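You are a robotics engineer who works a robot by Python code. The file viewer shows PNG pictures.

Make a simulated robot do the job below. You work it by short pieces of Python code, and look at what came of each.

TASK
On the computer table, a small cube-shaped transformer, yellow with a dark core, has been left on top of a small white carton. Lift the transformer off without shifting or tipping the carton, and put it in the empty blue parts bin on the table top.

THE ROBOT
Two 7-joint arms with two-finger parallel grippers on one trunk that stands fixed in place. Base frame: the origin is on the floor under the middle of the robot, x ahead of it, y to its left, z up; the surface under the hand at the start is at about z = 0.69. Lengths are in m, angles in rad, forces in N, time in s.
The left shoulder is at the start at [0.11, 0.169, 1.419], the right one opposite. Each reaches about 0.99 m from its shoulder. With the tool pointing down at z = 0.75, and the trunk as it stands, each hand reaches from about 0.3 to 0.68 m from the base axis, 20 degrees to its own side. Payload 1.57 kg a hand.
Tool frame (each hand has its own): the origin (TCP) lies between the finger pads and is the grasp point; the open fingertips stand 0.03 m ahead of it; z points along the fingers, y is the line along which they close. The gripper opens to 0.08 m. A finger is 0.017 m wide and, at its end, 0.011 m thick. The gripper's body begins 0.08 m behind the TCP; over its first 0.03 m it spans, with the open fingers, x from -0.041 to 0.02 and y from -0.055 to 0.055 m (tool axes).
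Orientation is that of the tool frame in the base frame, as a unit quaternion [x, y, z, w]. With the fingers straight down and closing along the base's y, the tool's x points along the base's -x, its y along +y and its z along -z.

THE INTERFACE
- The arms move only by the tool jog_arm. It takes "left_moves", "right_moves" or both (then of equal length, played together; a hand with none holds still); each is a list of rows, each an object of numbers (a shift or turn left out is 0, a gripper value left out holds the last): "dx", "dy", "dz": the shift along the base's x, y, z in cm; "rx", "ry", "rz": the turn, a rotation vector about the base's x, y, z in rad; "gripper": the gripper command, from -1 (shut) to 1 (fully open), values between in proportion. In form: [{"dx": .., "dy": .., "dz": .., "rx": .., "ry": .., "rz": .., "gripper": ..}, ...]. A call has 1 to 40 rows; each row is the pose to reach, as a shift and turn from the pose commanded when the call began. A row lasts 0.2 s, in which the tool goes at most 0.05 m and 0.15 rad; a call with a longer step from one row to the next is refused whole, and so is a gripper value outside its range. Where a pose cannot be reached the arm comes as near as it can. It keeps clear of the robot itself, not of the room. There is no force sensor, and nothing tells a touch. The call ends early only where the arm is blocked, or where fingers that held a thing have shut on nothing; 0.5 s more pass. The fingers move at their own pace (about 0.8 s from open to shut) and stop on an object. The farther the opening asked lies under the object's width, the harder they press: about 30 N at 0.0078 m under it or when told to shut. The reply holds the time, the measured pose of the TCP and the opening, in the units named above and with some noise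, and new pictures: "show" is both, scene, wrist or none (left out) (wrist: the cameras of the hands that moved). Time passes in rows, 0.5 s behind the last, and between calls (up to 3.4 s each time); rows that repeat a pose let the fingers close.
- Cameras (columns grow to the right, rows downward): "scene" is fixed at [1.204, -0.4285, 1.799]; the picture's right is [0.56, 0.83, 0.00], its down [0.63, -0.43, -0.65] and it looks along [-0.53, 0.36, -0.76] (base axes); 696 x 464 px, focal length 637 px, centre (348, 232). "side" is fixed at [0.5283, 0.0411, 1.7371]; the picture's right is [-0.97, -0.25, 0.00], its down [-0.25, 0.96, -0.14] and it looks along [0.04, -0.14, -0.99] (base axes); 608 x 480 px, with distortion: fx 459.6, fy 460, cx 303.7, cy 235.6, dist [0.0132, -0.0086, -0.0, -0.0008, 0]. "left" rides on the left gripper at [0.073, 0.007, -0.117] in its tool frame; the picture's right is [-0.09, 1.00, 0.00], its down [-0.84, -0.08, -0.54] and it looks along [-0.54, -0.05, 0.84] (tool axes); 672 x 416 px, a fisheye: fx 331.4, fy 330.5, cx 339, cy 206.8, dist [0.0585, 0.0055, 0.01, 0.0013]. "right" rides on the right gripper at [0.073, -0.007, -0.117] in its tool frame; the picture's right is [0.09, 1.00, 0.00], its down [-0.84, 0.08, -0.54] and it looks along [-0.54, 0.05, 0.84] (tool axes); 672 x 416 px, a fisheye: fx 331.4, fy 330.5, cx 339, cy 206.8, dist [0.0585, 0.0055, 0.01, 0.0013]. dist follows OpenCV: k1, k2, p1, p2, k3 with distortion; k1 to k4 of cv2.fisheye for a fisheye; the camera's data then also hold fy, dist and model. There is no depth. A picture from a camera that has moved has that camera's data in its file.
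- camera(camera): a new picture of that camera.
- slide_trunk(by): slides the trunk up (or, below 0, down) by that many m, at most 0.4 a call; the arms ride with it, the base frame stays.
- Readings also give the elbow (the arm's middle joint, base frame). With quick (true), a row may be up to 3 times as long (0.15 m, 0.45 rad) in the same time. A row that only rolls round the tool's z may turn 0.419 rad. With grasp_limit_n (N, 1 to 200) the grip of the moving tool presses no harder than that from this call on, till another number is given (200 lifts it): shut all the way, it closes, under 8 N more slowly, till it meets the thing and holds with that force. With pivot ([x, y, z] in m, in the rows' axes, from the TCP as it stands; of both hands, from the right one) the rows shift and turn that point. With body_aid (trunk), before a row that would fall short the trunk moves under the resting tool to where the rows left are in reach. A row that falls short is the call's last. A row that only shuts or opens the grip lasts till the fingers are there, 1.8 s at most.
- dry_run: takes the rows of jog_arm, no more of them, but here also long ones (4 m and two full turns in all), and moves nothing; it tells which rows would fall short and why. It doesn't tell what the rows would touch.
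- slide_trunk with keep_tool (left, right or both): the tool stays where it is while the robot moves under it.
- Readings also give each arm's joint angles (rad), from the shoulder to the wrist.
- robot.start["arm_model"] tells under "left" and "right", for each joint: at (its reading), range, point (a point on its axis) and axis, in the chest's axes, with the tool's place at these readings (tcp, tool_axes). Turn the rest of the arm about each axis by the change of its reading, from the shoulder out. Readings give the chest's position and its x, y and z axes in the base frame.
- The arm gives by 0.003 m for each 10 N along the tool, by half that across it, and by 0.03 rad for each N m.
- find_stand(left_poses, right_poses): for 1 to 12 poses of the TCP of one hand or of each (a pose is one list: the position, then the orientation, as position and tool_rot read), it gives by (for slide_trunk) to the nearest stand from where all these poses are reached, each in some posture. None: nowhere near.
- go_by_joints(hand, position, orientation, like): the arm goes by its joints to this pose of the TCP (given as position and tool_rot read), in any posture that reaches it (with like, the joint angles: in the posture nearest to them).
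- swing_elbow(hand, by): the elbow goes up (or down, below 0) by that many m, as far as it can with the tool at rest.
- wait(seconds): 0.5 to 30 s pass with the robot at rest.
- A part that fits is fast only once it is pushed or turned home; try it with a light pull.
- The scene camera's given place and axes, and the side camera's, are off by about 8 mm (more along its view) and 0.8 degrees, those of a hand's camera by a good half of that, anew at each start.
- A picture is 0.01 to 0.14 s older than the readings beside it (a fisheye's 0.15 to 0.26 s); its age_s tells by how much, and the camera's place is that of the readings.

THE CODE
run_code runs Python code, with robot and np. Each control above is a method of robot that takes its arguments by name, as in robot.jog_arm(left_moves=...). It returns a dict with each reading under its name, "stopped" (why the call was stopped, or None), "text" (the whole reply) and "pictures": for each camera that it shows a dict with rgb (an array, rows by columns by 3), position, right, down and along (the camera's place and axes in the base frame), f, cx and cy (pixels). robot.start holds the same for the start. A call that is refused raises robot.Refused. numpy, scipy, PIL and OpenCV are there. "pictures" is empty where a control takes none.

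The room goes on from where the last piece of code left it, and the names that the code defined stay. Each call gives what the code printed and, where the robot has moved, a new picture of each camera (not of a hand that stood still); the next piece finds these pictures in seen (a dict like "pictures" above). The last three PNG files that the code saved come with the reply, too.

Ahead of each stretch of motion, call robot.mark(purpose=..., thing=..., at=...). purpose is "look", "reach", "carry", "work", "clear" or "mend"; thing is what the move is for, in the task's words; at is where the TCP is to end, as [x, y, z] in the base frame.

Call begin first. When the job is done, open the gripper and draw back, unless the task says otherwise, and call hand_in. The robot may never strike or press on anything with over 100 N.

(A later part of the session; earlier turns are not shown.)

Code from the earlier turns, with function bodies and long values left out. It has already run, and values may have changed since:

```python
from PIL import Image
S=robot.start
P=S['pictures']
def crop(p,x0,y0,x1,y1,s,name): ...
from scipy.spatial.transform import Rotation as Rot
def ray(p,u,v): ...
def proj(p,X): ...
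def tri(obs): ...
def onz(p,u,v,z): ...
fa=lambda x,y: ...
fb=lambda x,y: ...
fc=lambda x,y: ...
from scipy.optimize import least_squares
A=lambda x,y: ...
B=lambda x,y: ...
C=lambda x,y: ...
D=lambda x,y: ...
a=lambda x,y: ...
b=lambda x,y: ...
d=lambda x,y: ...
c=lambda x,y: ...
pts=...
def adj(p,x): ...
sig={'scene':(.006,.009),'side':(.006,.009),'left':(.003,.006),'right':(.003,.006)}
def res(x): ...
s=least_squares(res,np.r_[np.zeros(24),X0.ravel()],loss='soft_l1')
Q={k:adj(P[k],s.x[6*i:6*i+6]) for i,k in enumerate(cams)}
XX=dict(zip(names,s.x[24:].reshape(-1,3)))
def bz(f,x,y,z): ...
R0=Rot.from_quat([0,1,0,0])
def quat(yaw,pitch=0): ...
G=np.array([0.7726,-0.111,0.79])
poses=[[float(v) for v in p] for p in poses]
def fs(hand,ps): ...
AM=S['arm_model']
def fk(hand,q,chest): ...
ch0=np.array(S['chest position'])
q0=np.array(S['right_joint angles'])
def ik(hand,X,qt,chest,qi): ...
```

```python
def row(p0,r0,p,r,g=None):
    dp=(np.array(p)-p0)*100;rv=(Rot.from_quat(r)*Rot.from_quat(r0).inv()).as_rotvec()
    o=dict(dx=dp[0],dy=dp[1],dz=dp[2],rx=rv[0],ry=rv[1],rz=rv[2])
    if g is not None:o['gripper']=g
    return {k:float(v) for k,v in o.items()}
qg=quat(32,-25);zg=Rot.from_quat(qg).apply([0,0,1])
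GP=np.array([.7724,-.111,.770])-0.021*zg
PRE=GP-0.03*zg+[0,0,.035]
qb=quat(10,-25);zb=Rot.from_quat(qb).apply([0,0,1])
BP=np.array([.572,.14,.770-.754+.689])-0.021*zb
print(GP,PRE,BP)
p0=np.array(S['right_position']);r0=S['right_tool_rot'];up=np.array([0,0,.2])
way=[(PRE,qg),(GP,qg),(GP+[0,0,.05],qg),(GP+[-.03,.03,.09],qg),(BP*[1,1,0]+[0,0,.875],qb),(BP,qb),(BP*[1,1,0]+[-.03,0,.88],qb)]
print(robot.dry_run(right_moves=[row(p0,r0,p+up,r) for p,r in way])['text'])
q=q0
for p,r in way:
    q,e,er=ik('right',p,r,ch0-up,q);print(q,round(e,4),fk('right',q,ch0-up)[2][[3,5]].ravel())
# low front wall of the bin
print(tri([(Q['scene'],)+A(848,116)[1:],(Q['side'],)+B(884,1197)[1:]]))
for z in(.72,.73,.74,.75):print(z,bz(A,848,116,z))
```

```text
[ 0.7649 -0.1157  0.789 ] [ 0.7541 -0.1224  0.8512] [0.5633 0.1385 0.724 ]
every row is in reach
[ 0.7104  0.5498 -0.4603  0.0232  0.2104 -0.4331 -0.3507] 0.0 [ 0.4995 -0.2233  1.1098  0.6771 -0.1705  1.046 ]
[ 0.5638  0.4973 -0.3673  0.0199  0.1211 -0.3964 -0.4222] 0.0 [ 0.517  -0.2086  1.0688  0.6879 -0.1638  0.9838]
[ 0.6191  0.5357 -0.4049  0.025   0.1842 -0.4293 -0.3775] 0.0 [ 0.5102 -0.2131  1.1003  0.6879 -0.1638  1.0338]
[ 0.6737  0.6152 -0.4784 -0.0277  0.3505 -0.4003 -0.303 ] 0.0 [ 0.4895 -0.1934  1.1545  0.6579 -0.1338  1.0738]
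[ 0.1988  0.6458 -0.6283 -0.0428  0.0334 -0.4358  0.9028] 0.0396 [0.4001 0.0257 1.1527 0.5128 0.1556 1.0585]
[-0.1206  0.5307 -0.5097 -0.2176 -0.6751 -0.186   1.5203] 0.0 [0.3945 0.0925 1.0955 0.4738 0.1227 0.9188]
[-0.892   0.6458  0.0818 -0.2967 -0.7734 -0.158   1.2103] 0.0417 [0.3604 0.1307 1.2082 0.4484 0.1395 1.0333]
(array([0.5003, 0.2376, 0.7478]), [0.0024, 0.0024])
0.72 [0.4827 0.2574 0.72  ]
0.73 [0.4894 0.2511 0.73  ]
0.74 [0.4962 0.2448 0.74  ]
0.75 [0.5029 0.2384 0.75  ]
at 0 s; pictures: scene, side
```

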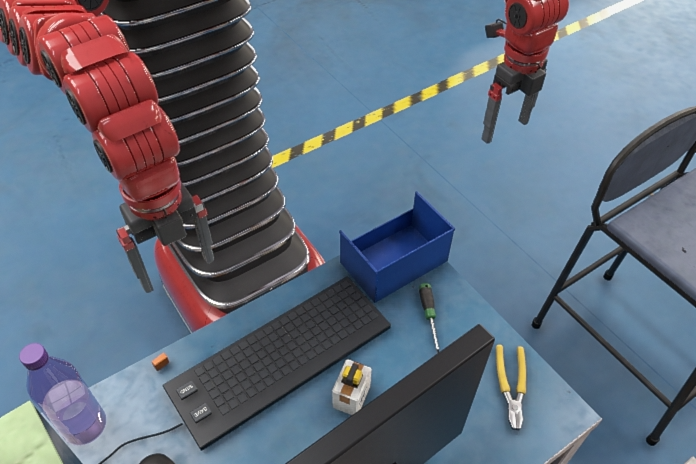

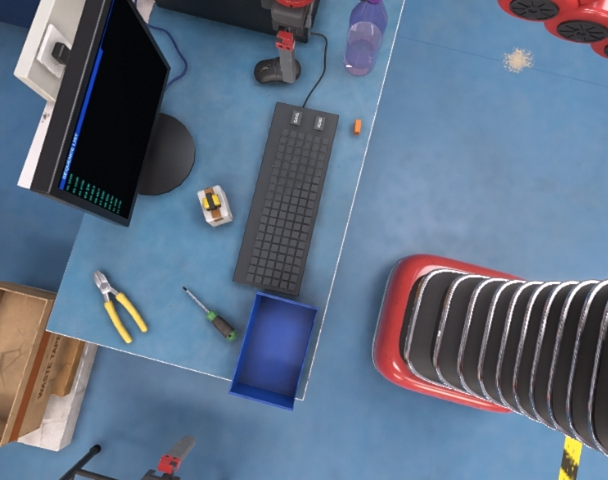

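```python
for dz in(.13,.16,.2):
  for pit in (-22,):
    for yb in(15,32,45):
        qg=quat(32,pit);zg=Rot.from_quat(qg).apply([0,0,1])
        GP=np.array([.7724,-.111,.770])-0.021*zg
        PRE=GP-0.03*zg+[0,0,.035]
        qb=quat(yb,pit);zb=Rot.from_quat(qb).apply([0,0,1])
        BP=np.array([.58,.16,.705])-0.021*zb
        way=[(PRE,qg),(GP,qg),(GP+[0,0,.05],qg),(GP+[-.08,.1,.075],qg),(BP*[1,1,0]+[0,0,.86],qb),(BP,qb)]
        q=q0;print(dz,pit,yb)
        for p,r in way:
            q,e,er=ik('right',p,r,ch0-[0,0,dz],q);print('  ',q,round(e,4))
```

```text
0.13 -22 15
   [ 0.5796  0.4893 -0.3821  0.0299  0.075  -0.4198 -0.3994] 0.0
   [ 0.3812  0.431  -0.2397  0.0652  0.0559 -0.4145 -0.5067] 0.0
   [ 0.4564  0.4824 -0.2975  0.0307  0.0946 -0.4139 -0.4504] 0.0
   [ 0.3493  0.5904 -0.385  -0.1375  0.2593 -0.2652 -0.2682] 0.0
   [-0.1976  0.6087 -0.3901 -0.1991 -0.1172 -0.223   0.8074] 0.0
   [-0.2971  0.4564 -0.317  -0.1559 -0.6766 -0.19    1.1795] 0.0
0.13 -22 32
   [ 0.5796  0.4893 -0.3821  0.0299  0.075  -0.4198 -0.3994] 0.0
   [ 0.3812  0.431  -0.2397  0.0652  0.0559 -0.4145 -0.5067] 0.0
   [ 0.4564  0.4824 -0.2975  0.0307  0.0946 -0.4139 -0.4504] 0.0
   [ 0.3493  0.5904 -0.385  -0.1375  0.2593 -0.2652 -0.2682] 0.0
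   [-0.1183  0.6131 -0.3824 -0.2036  0.107  -0.1962  0.2626] 0.0
   [-0.4289  0.4719 -0.1274 -0.1594 -0.2074 -0.1361  0.2898] 0.0
0.13 -22 45
   [ 0.5796  0.4893 -0.3821  0.0299  0.075  -0.4198 -0.3994] 0.0
   [ 0.3812  0.431  -0.2397  0.0652  0.0559 -0.4145 -0.5067] 0.0
   [ 0.4564  0.4824 -0.2975  0.0307  0.0946 -0.4139 -0.4504] 0.0
   [ 0.3493  0.5904 -0.385  -0.1375  0.2593 -0.2652 -0.2682] 0.0
   [-0.0234  0.6116 -0.3954 -0.1946  0.297  -0.2036 -0.1645] 0.0
   [-0.194   0.4645 -0.2582 -0.1433 -0.113  -0.154  -0.0071] 0.0
0.16 -22 15
   [ 0.6126  0.5137 -0.405   0.0302  0.1166 -0.4372 -0.3745] 0.0
   [ 0.4467  0.4587 -0.2903  0.0478  0.061  -0.4169 -0.4609] 0.0
   [ 0.5069  0.5041 -0.3349  0.0308  0.1155 -0.4314 -0.4143] 0.0
   [ 0.3456  0.6221 -0.3785 -0.1474  0.3394 -0.279  -0.3127] 0.0
   [-0.226   0.6398 -0.3593 -0.2101 -0.0203 -0.2316  0.7007] 0.0
   [-0.2476  0.4881 -0.3607 -0.1699 -0.5871 -0.1957  1.1515] 0.0
0.16 -22 32
   [ 0.6126  0.5137 -0.405   0.0302  0.1166 -0.4372 -0.3745] 0.0
   [ 0.4467  0.4587 -0.2903  0.0478  0.061  -0.4169 -0.4609] 0.0
   [ 0.5069  0.5041 -0.3349  0.0308  0.1155 -0.4314 -0.4143] 0.0
   [ 0.3456  0.6221 -0.3785 -0.1474  0.3394 -0.279  -0.3127] 0.0
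   [-0.1468  0.6442 -0.3504 -0.2171  0.2064 -0.2066  0.1536] 0.0
   [-0.4551  0.5032 -0.1015 -0.1827 -0.125  -0.1333  0.2028] 0.0
0.16 -22 45
   [ 0.6126  0.5137 -0.405   0.0302  0.1166 -0.4372 -0.3745] 0.0
   [ 0.4467  0.4587 -0.2903  0.0478  0.061  -0.4169 -0.4609] 0.0
   [ 0.5069  0.5041 -0.3349  0.0308  0.1155 -0.4314 -0.4143] 0.0
   [ 0.3456  0.6221 -0.3785 -0.1474  0.3394 -0.279  -0.3127] 0.0
   [-0.0504  0.6436 -0.3668 -0.2104  0.3949 -0.2148 -0.2623] 0.0
   [-0.1531  0.4957 -0.2967 -0.1617 -0.0621 -0.157   0.0005] 0.0
0.2 -22 15
   [ 0.6544  0.5397 -0.4309  0.0442  0.1656 -0.472  -0.3404] 0.0
   [ 0.5083  0.4921 -0.3366  0.0384  0.0931 -0.4321 -0.4154] 0.0
   [ 0.5591  0.5298 -0.3708  0.0408  0.1523 -0.4631 -0.374 ] 0.0
   [ 0.6477  0.6458 -0.5784 -0.0485  0.371  -0.3831 -0.0972] 0.0
   [ 0.2099  0.6458 -0.6283 -0.0481  0.0895 -0.4173  0.792 ] 0.0178
   [-0.1772  0.5322 -0.4151 -0.1764 -0.4096 -0.2118  1.0496] 0.0
0.2 -22 32
   [ 0.6544  0.5397 -0.4309  0.0442  0.1656 -0.472  -0.3404] 0.0
   [ 0.5083  0.4921 -0.3366  0.0384  0.0931 -0.4321 -0.4154] 0.0
   [ 0.5591  0.5298 -0.3708  0.0408  0.1523 -0.4631 -0.374 ] 0.0
   [ 0.6477  0.6458 -0.5784 -0.0485  0.371  -0.3831 -0.0972] 0.0
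   [ 0.2878  0.6458 -0.6283 -0.0453  0.2189 -0.3955  0.3964] 0.0204
   [-0.1086  0.537  -0.405  -0.1773 -0.2063 -0.1792  0.5237] 0.0
0.2 -22 45
   [ 0.6544  0.5397 -0.4309  0.0442  0.1656 -0.472  -0.3404] 0.0
   [ 0.5083  0.4921 -0.3366  0.0384  0.0931 -0.4321 -0.4154] 0.0
   [ 0.5591  0.5298 -0.3708  0.0408  0.1523 -0.4631 -0.374 ] 0.0
   [ 0.6477  0.6458 -0.5784 -0.0485  0.371  -0.3831 -0.0972] 0.0
   [ 0.3511  0.6458 -0.6283 -0.0427  0.3328 -0.3884  0.0822] 0.0173
   [-0.0259  0.5348 -0.4036 -0.165   0.0093 -0.1834  0.0453] 0.0
at 0 s; pictures: none, as the robot has not moved
```

```python
qg=quat(32,-25);zg=Rot.from_quat(qg).apply([0,0,1])
GP=np.array([.7724,-.111,.770])-0.021*zg
PRE=GP-0.055*zg
qb=quat(24,-25);zb=Rot.from_quat(qb).apply([0,0,1])
BP=np.array([.578,.16,.705])-0.021*zb
up=np.array([0,0,.15])
way=[(PRE,qg),(GP,qg),(GP+[.01,0,-.008],qg),(GP+[0,0,.05],qg),(GP+[-.08,.1,.075],qg),(BP*[1,1,0]+[0,0,.86],qb),(BP,qb),(BP*[1,1,0]+[-.01,-.01,.87],qb)]
print(robot.dry_run(right_moves=[row(p0,r0,p+up,r) for p,r in way])['text'])
```

```text
every row is in reach
at 0 s; pictures: scene, side
```

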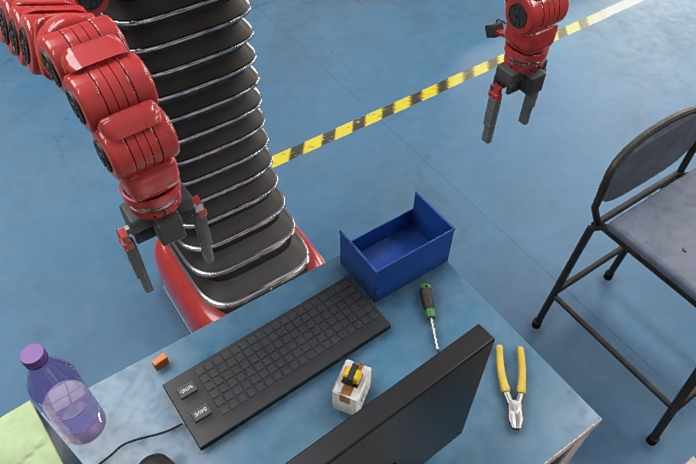

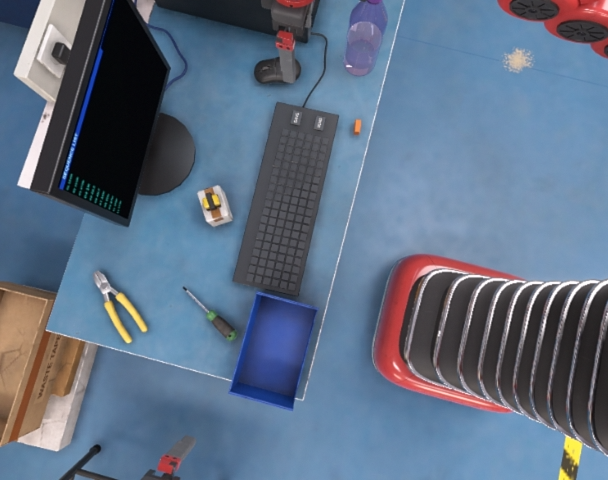

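```python
from scipy.spatial.transform import Slerp
from math import comb
def bez(cp,t):
    n=len(cp)-1;return sum(comb(n,i)*t**i*(1-t)**(n-i)*np.array(c_) for i,c_ in enumerate(cp))
def path(p0,r0,cp,r1,n,g0=None,g1=None):
    cp=[p0]+cp
    ts=np.linspace(0,1,200);pp=np.array([bez(cp,t) for t in ts]);sl=np.r_[0,np.cumsum(np.linalg.norm(np.diff(pp,axis=0),axis=1))];sl/=sl[-1]
    S_=Slerp([0,1],Rot.from_quat([r0,r1]));rows=[]
    for i in range(1,n+1):
        u=i/n;u=u*u*(3-2*u)
        rows.append(row(p0,r0,bez(cp,np.interp(u,sl,ts)),S_(u).as_quat(),None if g1 is None else g0+(g1-g0)*u))
    return rows
robot.mark(purpose='reach',thing='transformer',at=[float(v) for v in GP])
r=robot.slide_trunk(by=-0.15);print(r['text'])
p0=np.array(r['right_position']);r0=r['right_tool_rot']
if not r['stopped']:
    r=robot.jog_arm(right_moves=path(p0,r0,[PRE-0.07*zg,PRE],qg,14,1,0.45));print(r['text'])
print(PRE,qg)
```

```text
t: 2.5
left_position: [0.6386, 0.3125, 0.9178]
left_tool_rot: [0.0, 1.0, 0.0, -0.001]
left_gripper_width: 0.0804
left_joint angles: [1.134, 0.541, -0.574, 0.096, 0.054, -0.66, 0.035]
left_elbow: [0.4404, 0.3184, 1.1482]
right_position: [0.637, -0.3185, 0.9602]
right_tool_rot: [0.0, 1.0, 0.0, -0.002]
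right_gripper_width: 0.0801
right_joint angles: [1.15, 0.625, -0.557, 0.059, 0.29, -0.644, 0.052]
right_elbow: [0.4387, -0.3275, 1.1997]
trunk travel left (down, up): [-0.582, 0.308]
chest position: [0.0032, -0.0004, 1.1838]
chest axes: [[1.0, 0.0, -0.003], [0.0, 1.0, 0.0001], [0.003, -0.0001, 1.0]]
t: 6.5
left_position: [0.6398, 0.3147, 0.9179]
left_tool_rot: [0.0, 1.0, 0.0, -0.002]
left_gripper_width: 0.0804
left_joint angles: [1.136, 0.541, -0.574, 0.096, 0.054, -0.66, 0.035]
left_elbow: [0.4404, 0.3184, 1.1482]
right_position: [0.744, -0.1273, 0.8398]
right_tool_rot: [-0.269, 0.938, 0.06, 0.208]
right_gripper_width: 0.0581
right_joint angles: [0.789, 0.361, -0.541, 0.166, -0.257, -0.518, -0.463]
right_elbow: [0.4568, -0.2032, 1.0375]
right joints allow a turn about the tool's z of: [3.491, -2.618]
trunk travel left (down, up): [-0.582, 0.308]
chest position: [0.0037, 0.0013, 1.1834]
chest axes: [[1.0, 0.0, -0.0032], [0.0, 1.0, -0.0005], [0.0032, 0.0005, 1.0]]
[ 0.7452 -0.128   0.8389] [-0.2691  0.9385  0.0597  0.2081]
at 7 s; pictures: scene, right, left, side
```

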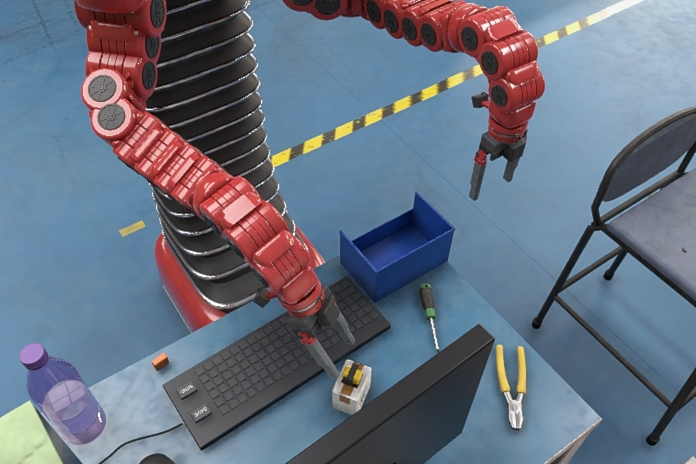

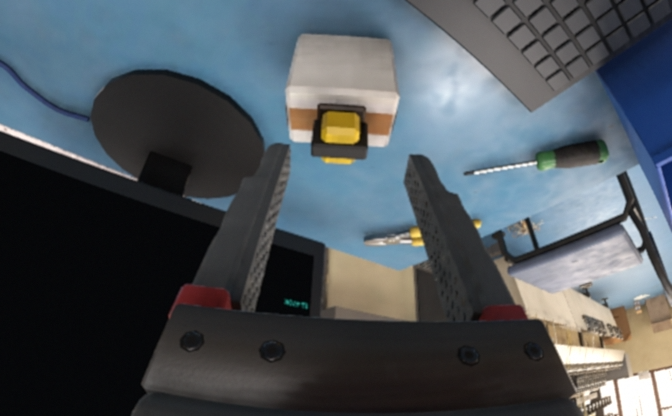

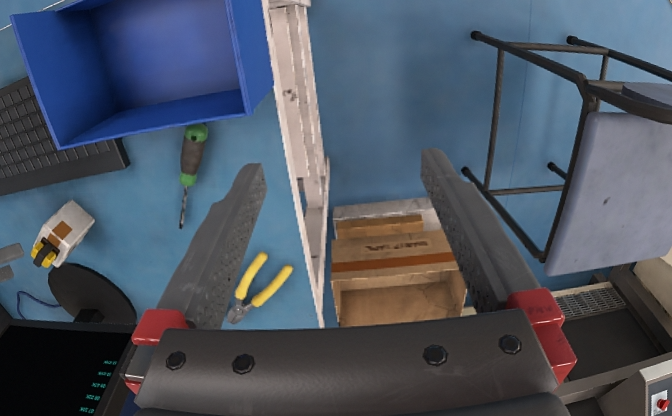

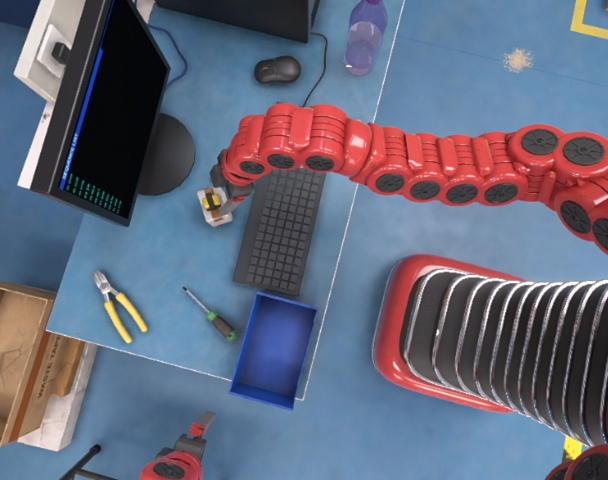

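```python
V1=dict(seen);r1=r
W=V1['right']
print({k:v for k,v in W.items() if k!='rgb'})
from PIL import ImageDraw
def overlay(p,box,s,Xs,name):
    x0,y0,x1,y1=box
    im=Image.fromarray(p['rgb']).crop(box).resize(((x1-x0)*s,(y1-y0)*s),Image.BICUBIC);dr=ImageDraw.Draw(im)
    for u,v in proj(p,Xs):
        u=(u+.5-x0)*s;v=(v+.5-y0)*s;dr.ellipse([u-3,v-3,u+3,v+3],fill=(255,0,0))
    im.save(name)
tp=np.array(r['right_position']);TR=Rot.from_quat(r['right_tool_rot'])
tips=[tp+TR.apply([sx*.0085,sy*.029,.03]) for sx in(-1,1) for sy in(-1,1)]
Xs=[XX[k] for k in('core','c1','c2','c3','c4','cb1','cb4')]+tips
overlay(W,(250,20,450,200),6,Xs,'a.png')
overlay(Q['scene'],(290,310,390,420),9,Xs,'b.png')
overlay(adj(V1['left'],s.x[12:18]),(0,190,110,300),9,Xs,'c.png')
```

```text
{'position': array([ 0.6491, -0.1958,  0.9154]), 'right': array([-0.5981,  0.8005, -0.0384]), 'down': array([0.4065, 0.3443, 0.8463]), 'along': array([ 0.6907,  0.4906, -0.5313]), 'f': 331.4, 'cx': 339.0, 'cy': 206.8, 'fy': 330.5, 'dist': array([0.0585, 0.0055, 0.01  , 0.0013]), 'model': 'fisheye', 'age_s': 0.24}
at 7 s; pictures: a.png, b.png, c.png
```

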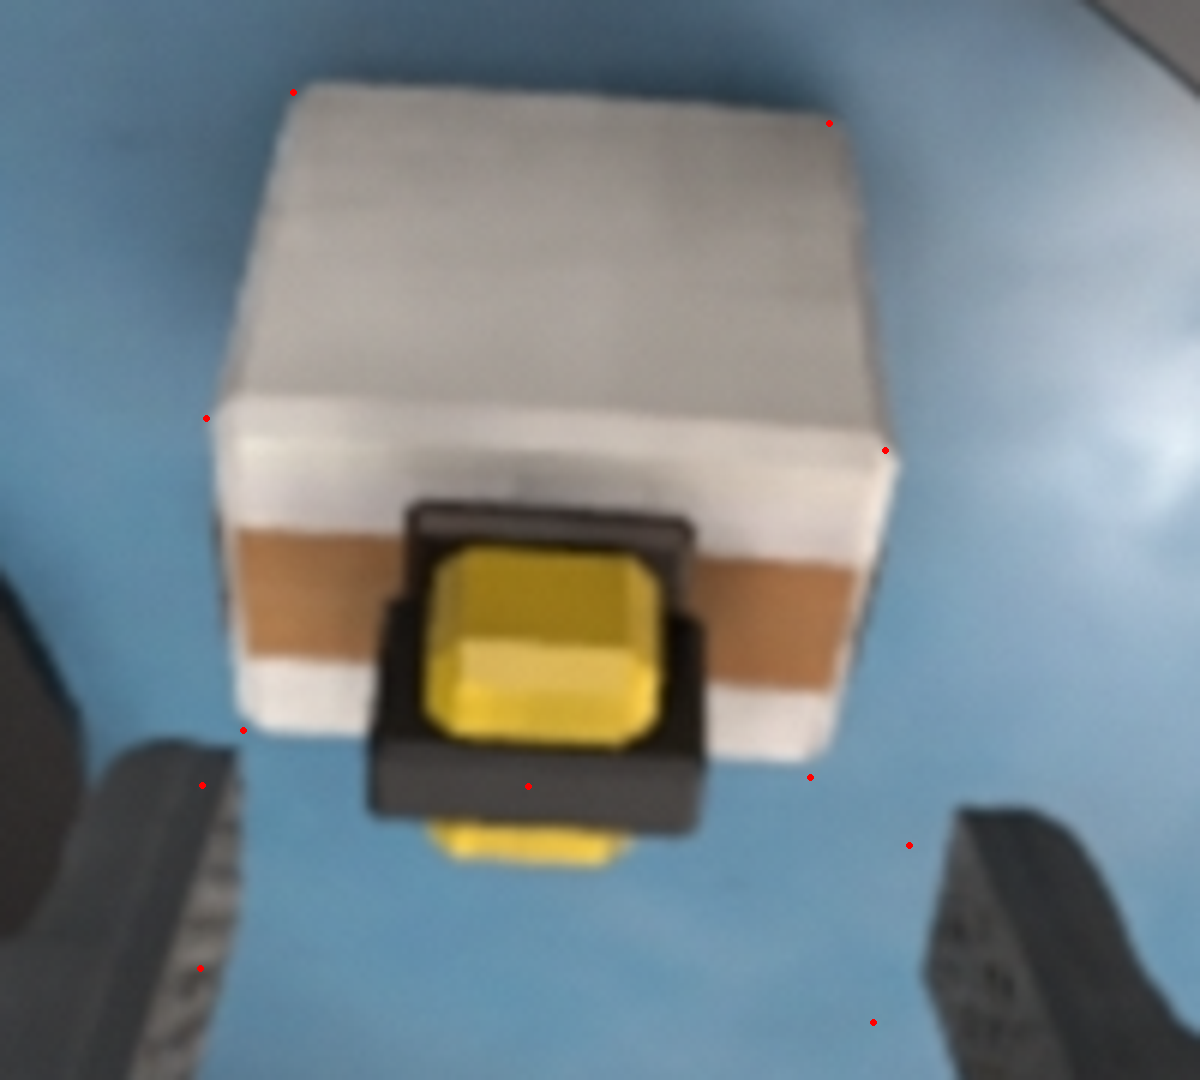

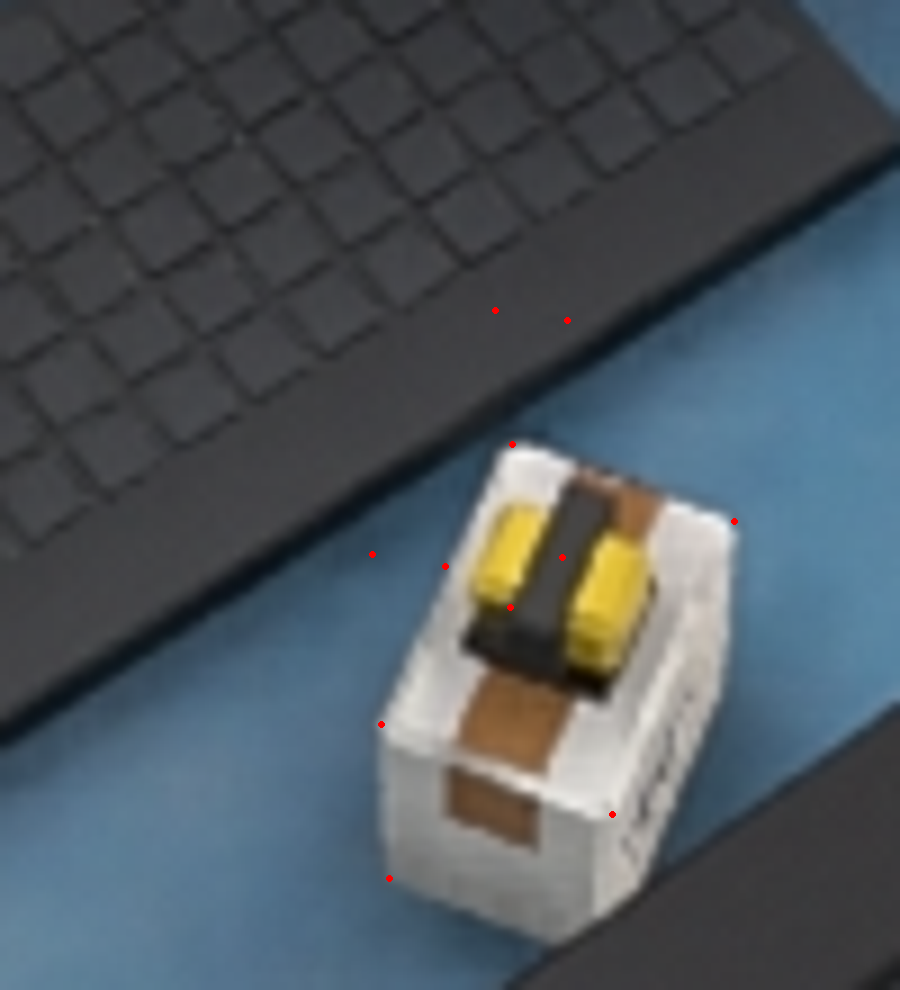

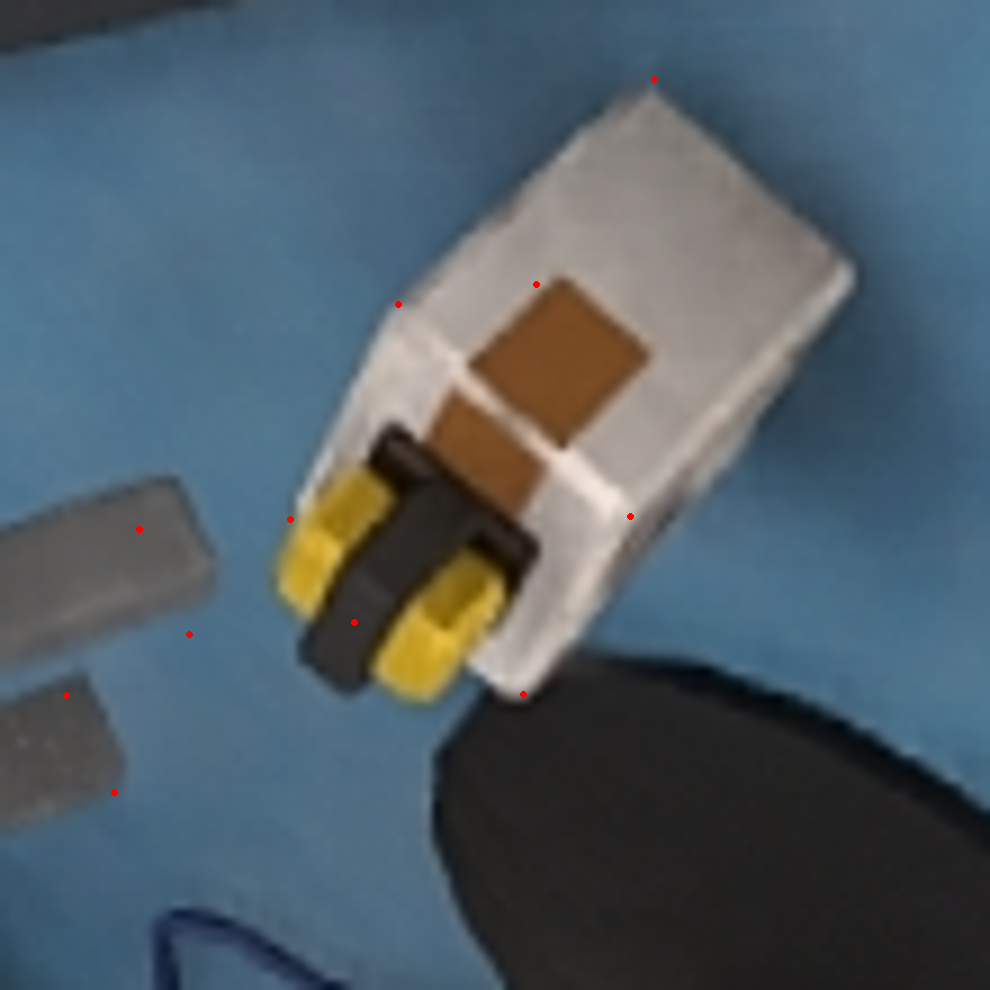

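```python
crop(V1['scene'],290,310,390,420,9,'b.png')
crop(V1['right'],340,40,672,270,4,'a.png')
crop(V1['left'],0,0,340,340,3,'c.png')
```

```text
at 7 s; pictures: b.png, a.png, c.png
```

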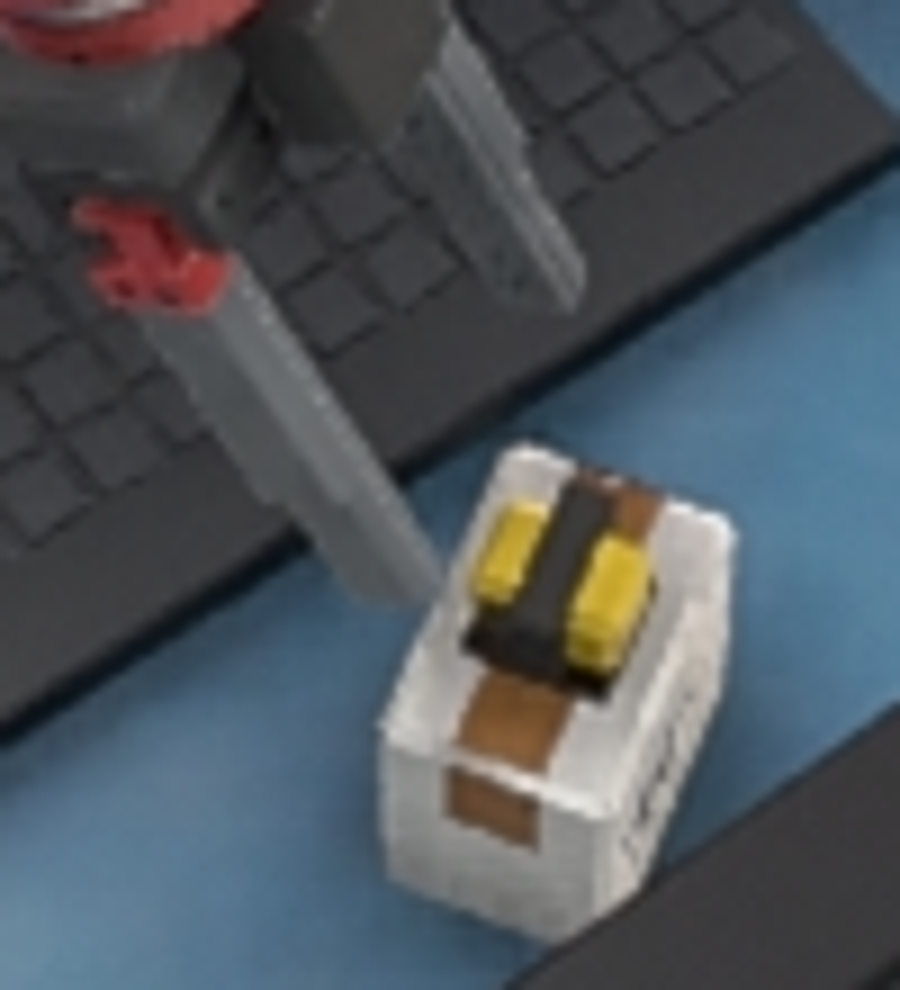

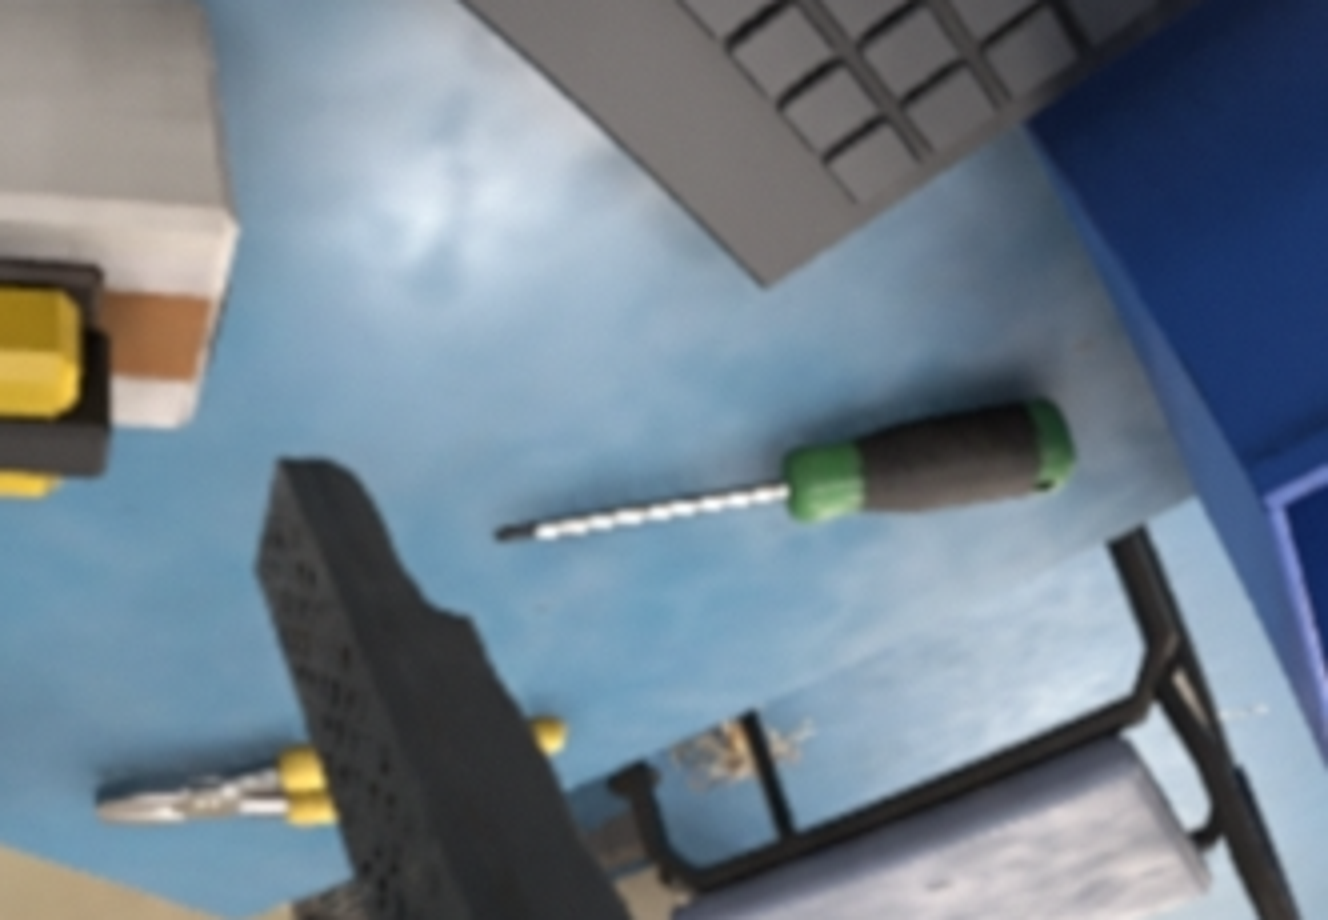

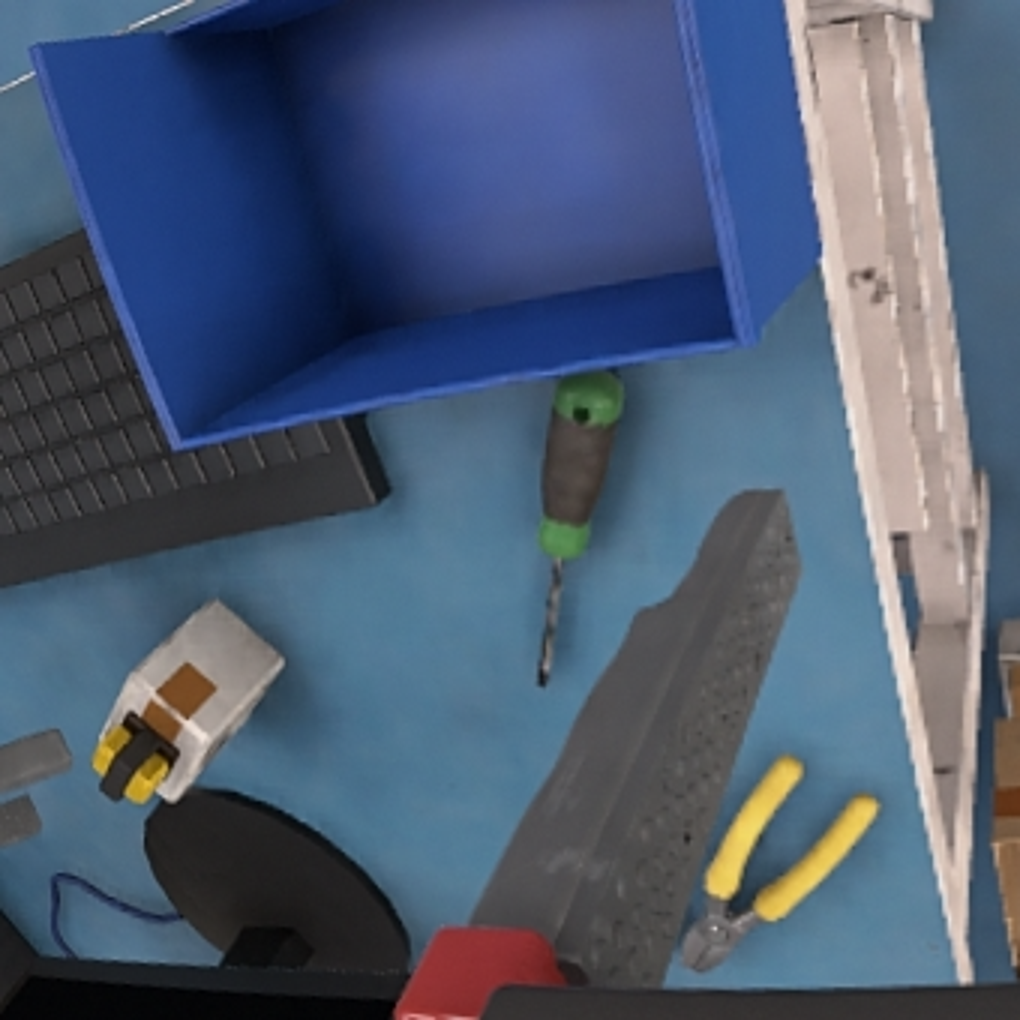

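```python
import copy
PP=dict(P);PP['r1']=V1['right'];PP['l1']=V1['left']
e6=lambda x,y:('r1',250+x/6-.5,20+y/6-.5)
e4=lambda x,y:('r1',340+x/4-.5,40+y/4-.5)
l9=lambda x,y:('l1',x/9-.5,190+y/9-.5)
l3=lambda x,y:('l1',x/3-.5,y/3-.5)
s9=lambda x,y:('scene',290+x/9-.5,310+y/9-.5)
p2=copy.deepcopy(pts)
p2['kb3']+=[e4(765,289),l3(378,505)]
p2['sd_tip']+=[e4(496,536),l3(542,686)]
p2['sd_hole']+=[e4(1044,486),l3(581,414)]
p2['bin_far_r']+=[e4(1266,500),l3(174,450)]
p2['bin_far_l']+=[l3(757,346)]
p2['bin_near_r']+=[l3(30,46)]
p2['pl1']+=[l3(792,762)];p2['pl2']+=[l3(871,802)]
p2['core']+=[e6(536,783),l9(353,635)]
p2['c1']+=[e6(215,420),l9(292,517)]
p2['c2']+=[e6(243,728),l9(520,706)]
p2['c3']+=[e6(828,763),l9(628,515)]
p2['c4']+=[e6(898,455),l9(398,312)]
p2['cb1']+=[e6(300,82)];p2['cb4']+=[e6(840,115),l9(650,88)];p2['cb3']+=[l9(858,277)]
# core top corners
p2['k1']=[e6(368,735),b(355,275),a(366,385),l9(297,655)]
p2['k2']=[e6(368,815),b(308,287),a(420,402),l9(350,696)]
p2['k3']=[e6(700,836),b(350,442),a(482,250),l9(395,608)]
p2['k4']=[e6(708,757),b(400,428),a(432,232),l9(343,572)]
tipobs={(1,-1):[e6(238,748),l9(83,675)],(-1,-1):[e6(241,920),l9(126,762),s9(446,570)],(1,1):[e6(957,808),s9(500,300)],(-1,1):[e6(923,972),l9(213,592),s9(573,314)]}
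cams2=['scene','side','left','right','l1','r1'];sig['l1']=sig['r1']=(.004,.008)
n2=list(p2)
X0=np.array([tri([(PP[k],u,v) for k,u,v in p2[n]])[0] for n in n2])
ob={k:[(i,u,v) for i,n in enumerate(n2) for kk,u,v in p2[n] if kk==k] for k in cams2}
def res2(x):
    Q={k:adj(PP[k],x[6*i:6*i+6]) for i,k in enumerate(cams2)}
    t=x[36:44];X=x[44:].reshape(-1,3);r=[]
    for i,k in enumerate(cams2):
        r+=list(x[6*i:6*i+3]/sig[k][0])+list(x[6*i+3:6*i+6]/sig[k][1])
        o=np.array(ob[k]);r+=list(((proj(Q[k],X[o[:,0].astype(int)])-o[:,1:])/0.6).ravel())
    r+=list(t[:3]/.002)+list(t[3:6]/.005)+list(t[6:]/.0007)
    r+=list((x[12:15]-x[24:27])/.0015)+list((x[15:18]-x[27:30])/.003)
    for (sx,sy),oo in tipobs.items():
        T=tp+t[:3]+(Rot.from_rotvec(t[3:6])*TR).apply([sx*(.0085+t[6]),sy*(.029+t[7]),.03])
        for k,u,v in oo:r+=list((proj(Q[k],T)[0]-[u,v])/.6)
    return np.array(r)
s2=least_squares(res2,np.r_[np.zeros(44),X0.ravel()],loss='soft_l1')
print(s2.x[:36].reshape(6,6),s2.x[36:44],np.sqrt(np.mean(s2.fun**2)),s2.fun[-20:])
Q2={k:adj(PP[k],s2.x[6*i:6*i+6]) for i,k in enumerate(cams2)}
X2=dict(zip(n2,s2.x[44:].reshape(-1,3)))
for n in n2:print(n,X2[n])
K=np.array([X2['k%d'%i] for i in(1,2,3,4)]);e=(K[2]+K[3]-K[0]-K[1])/2
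print(K.mean(0),np.linalg.norm(e),np.degrees(np.arctan2(e[1],e[0]))-90)
TRt=Rot.from_rotvec(s2.x[39:42])*TR
print('in tool',TRt.inv().apply(K-tp-s2.x[36:39]),TRt.inv().apply(X2['core']-tp-s2.x[36:39]))
for pa,pb,z in(((368,815),(700,836),K[:,2].mean()),((410,502),(692,518),.755)):
    e=onz(Q2['r1'],*e6(*pb)[1:],z)-onz(Q2['r1'],*e6(*pa)[1:],z);print(np.linalg.norm(e),np.degrees(np.arctan2(e[1],e[0]))-90)
```

```text
[[ 0.006   0.0013 -0.0005  0.0061 -0.003  -0.0025]
 [ 0.0005 -0.     -0.0147  0.0019 -0.0024 -0.0026]
 [-0.0019 -0.0015  0.0013 -0.0025 -0.0006 -0.0016]
 [ 0.0026  0.0002  0.0026 -0.001  -0.0015 -0.0066]
 [-0.0021 -0.0021  0.0007 -0.0019 -0.0013 -0.0012]
 [ 0.0016 -0.0011  0.0016  0.005  -0.0047 -0.0037]] [-0.0007  0.0013 -0.0016 -0.001   0.0001  0.0004 -0.0005  0.0007] 0.5745709950587649 [ 0.9371 -0.0994  0.0954  0.4016 -0.6723 -0.2974  0.3633  1.1199 -0.0243
 -0.5375  0.1759 -0.2574  0.432   1.2599  0.1099  0.0758 -1.1515  2.1643
 -0.5636  0.2291]
kb1 [ 0.5625 -0.395   0.7029]
kb2 [ 0.71   -0.3902  0.7024]
kb3 [0.6956 0.0373 0.7028]
kb4 [0.5478 0.0297 0.7043]
send [ 0.6006 -0.3624  0.7118]
save [ 0.6555 -0.3605  0.7115]
bin_near_r [0.5003 0.0462 0.7975]
bin_far_r [0.6283 0.0452 0.7979]
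bin_far_l [0.6288 0.2467 0.7975]
bin_near_l [0.5011 0.2457 0.7983]
sd_tip [0.7998 0.077  0.6929]
sd_hole [0.6675 0.1506 0.7137]
pl1 [0.8511 0.1883 0.6951]
pl2 [0.8784 0.2204 0.6951]
tcorner [1.067  0.2434 0.6859]
tcorner2 [0.481  0.243  0.6874]
mon_bl [ 0.9336 -0.0179  0.7578]
mon_br [ 0.9488 -0.3823  0.7622]
mon_tl_front [ 0.9316 -0.0177  1.0652]
mon_tl_back [ 0.9599 -0.0154  1.0635]
orange [ 0.5137 -0.378   0.7083]
core [ 0.774  -0.1118  0.7844]
c1 [ 0.773  -0.1535  0.7588]
c2 [ 0.8133 -0.1271  0.7566]
c3 [ 0.7746 -0.07    0.7574]
c4 [ 0.7352 -0.0965  0.7571]
cb3 [ 0.776  -0.0703  0.6918]
cb4 [ 0.736  -0.0977  0.6896]
cb1 [ 0.7731 -0.1532  0.6896]
k1 [ 0.7783 -0.129   0.7847]
k2 [ 0.7872 -0.123   0.7856]
k3 [ 0.7687 -0.095   0.7858]
k4 [ 0.7601 -0.1012  0.7847]
[ 0.7736 -0.112   0.7852] 0.033418899374164965 33.35062300628039
in tool [[-0.0028 -0.0211  0.0603]
 [-0.0129 -0.0208  0.064 ]
 [-0.0122  0.0128  0.0635]
 [-0.0022  0.0121  0.0601]] [-0.0077 -0.0043  0.0629]
0.03396811771180765 33.4227861914669
0.029711831279990497 34.14556912092306
at 7 s; pictures: none, as the robot has not moved
```

```python
qg2=quat(33.5,-25);zg=Rot.from_quat(qg2).apply([0,0,1])
GP=np.array([.7737,-.112,.774])-s2.x[36:39]-0.021*zg
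print(GP)
robot.mark(purpose='reach',thing='transformer',at=[float(v) for v in GP])
r=robot.jog_arm(right_moves=path(tp,qg,[GP-0.03*zg,GP],qg2,7));print(r['text'])
```

```text
[ 0.767  -0.1182  0.7947]
t: 8.5
left_position: [0.6399, 0.3147, 0.9179]
left_tool_rot: [0.0, 1.0, 0.0, -0.002]
left_gripper_width: 0.0804
left_joint angles: [1.136, 0.541, -0.574, 0.096, 0.054, -0.66, 0.035]
left_elbow: [0.4404, 0.3184, 1.1482]
right_position: [0.7675, -0.1187, 0.7956]
right_tool_rot: [-0.281, 0.934, 0.063, 0.209]
right_gripper_width: 0.0581
right_joint angles: [0.648, 0.41, -0.421, 0.091, -0.059, -0.433, -0.469]
right_elbow: [0.4827, -0.208, 1.0328]
right joints allow a turn about the tool's z of: [3.491, -2.443]
trunk travel left (down, up): [-0.582, 0.308]
chest position: [0.0038, 0.0013, 1.1834]
chest axes: [[1.0, 0.0, -0.0033], [0.0, 1.0, -0.0004], [0.0033, 0.0004, 1.0]]
at 9 s; pictures: scene, right, side
```

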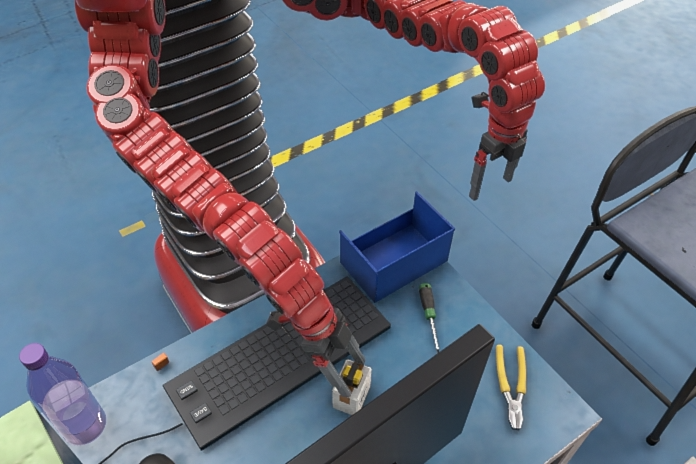

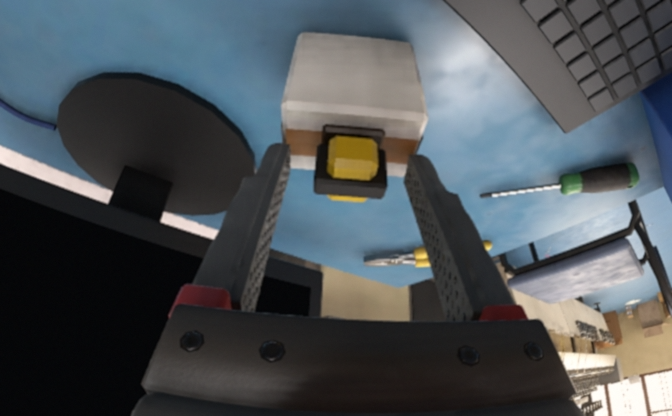

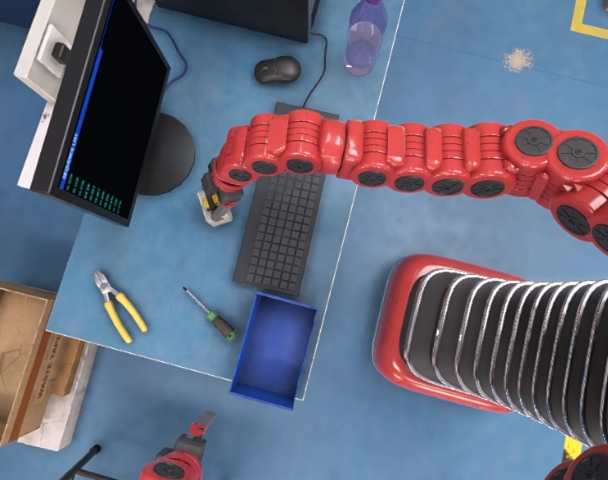

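```python
V2=dict(seen);r2=r
V2['left']=robot.camera(camera='left')['pictures']['left']
crop(V2['right'],270,90,440,230,7,'a.png')
crop(V2['left'],0,190,110,300,9,'c.png')
crop(V2['scene'],290,310,390,420,9,'b.png')
# camera in the true tool frame
tt=tp+s2.x[36:39]
CT=dict(Q2['r1']);CT['position']=TRt.inv().apply(Q2['r1']['position']-tt)
for k in('right','down','along'):CT[k]=TRt.inv().apply(Q2['r1'][k])
print(CT['position'])
```

```text
[ 0.072  -0.011  -0.1205]
at 9 s; pictures: a.png, c.png, b.png
```

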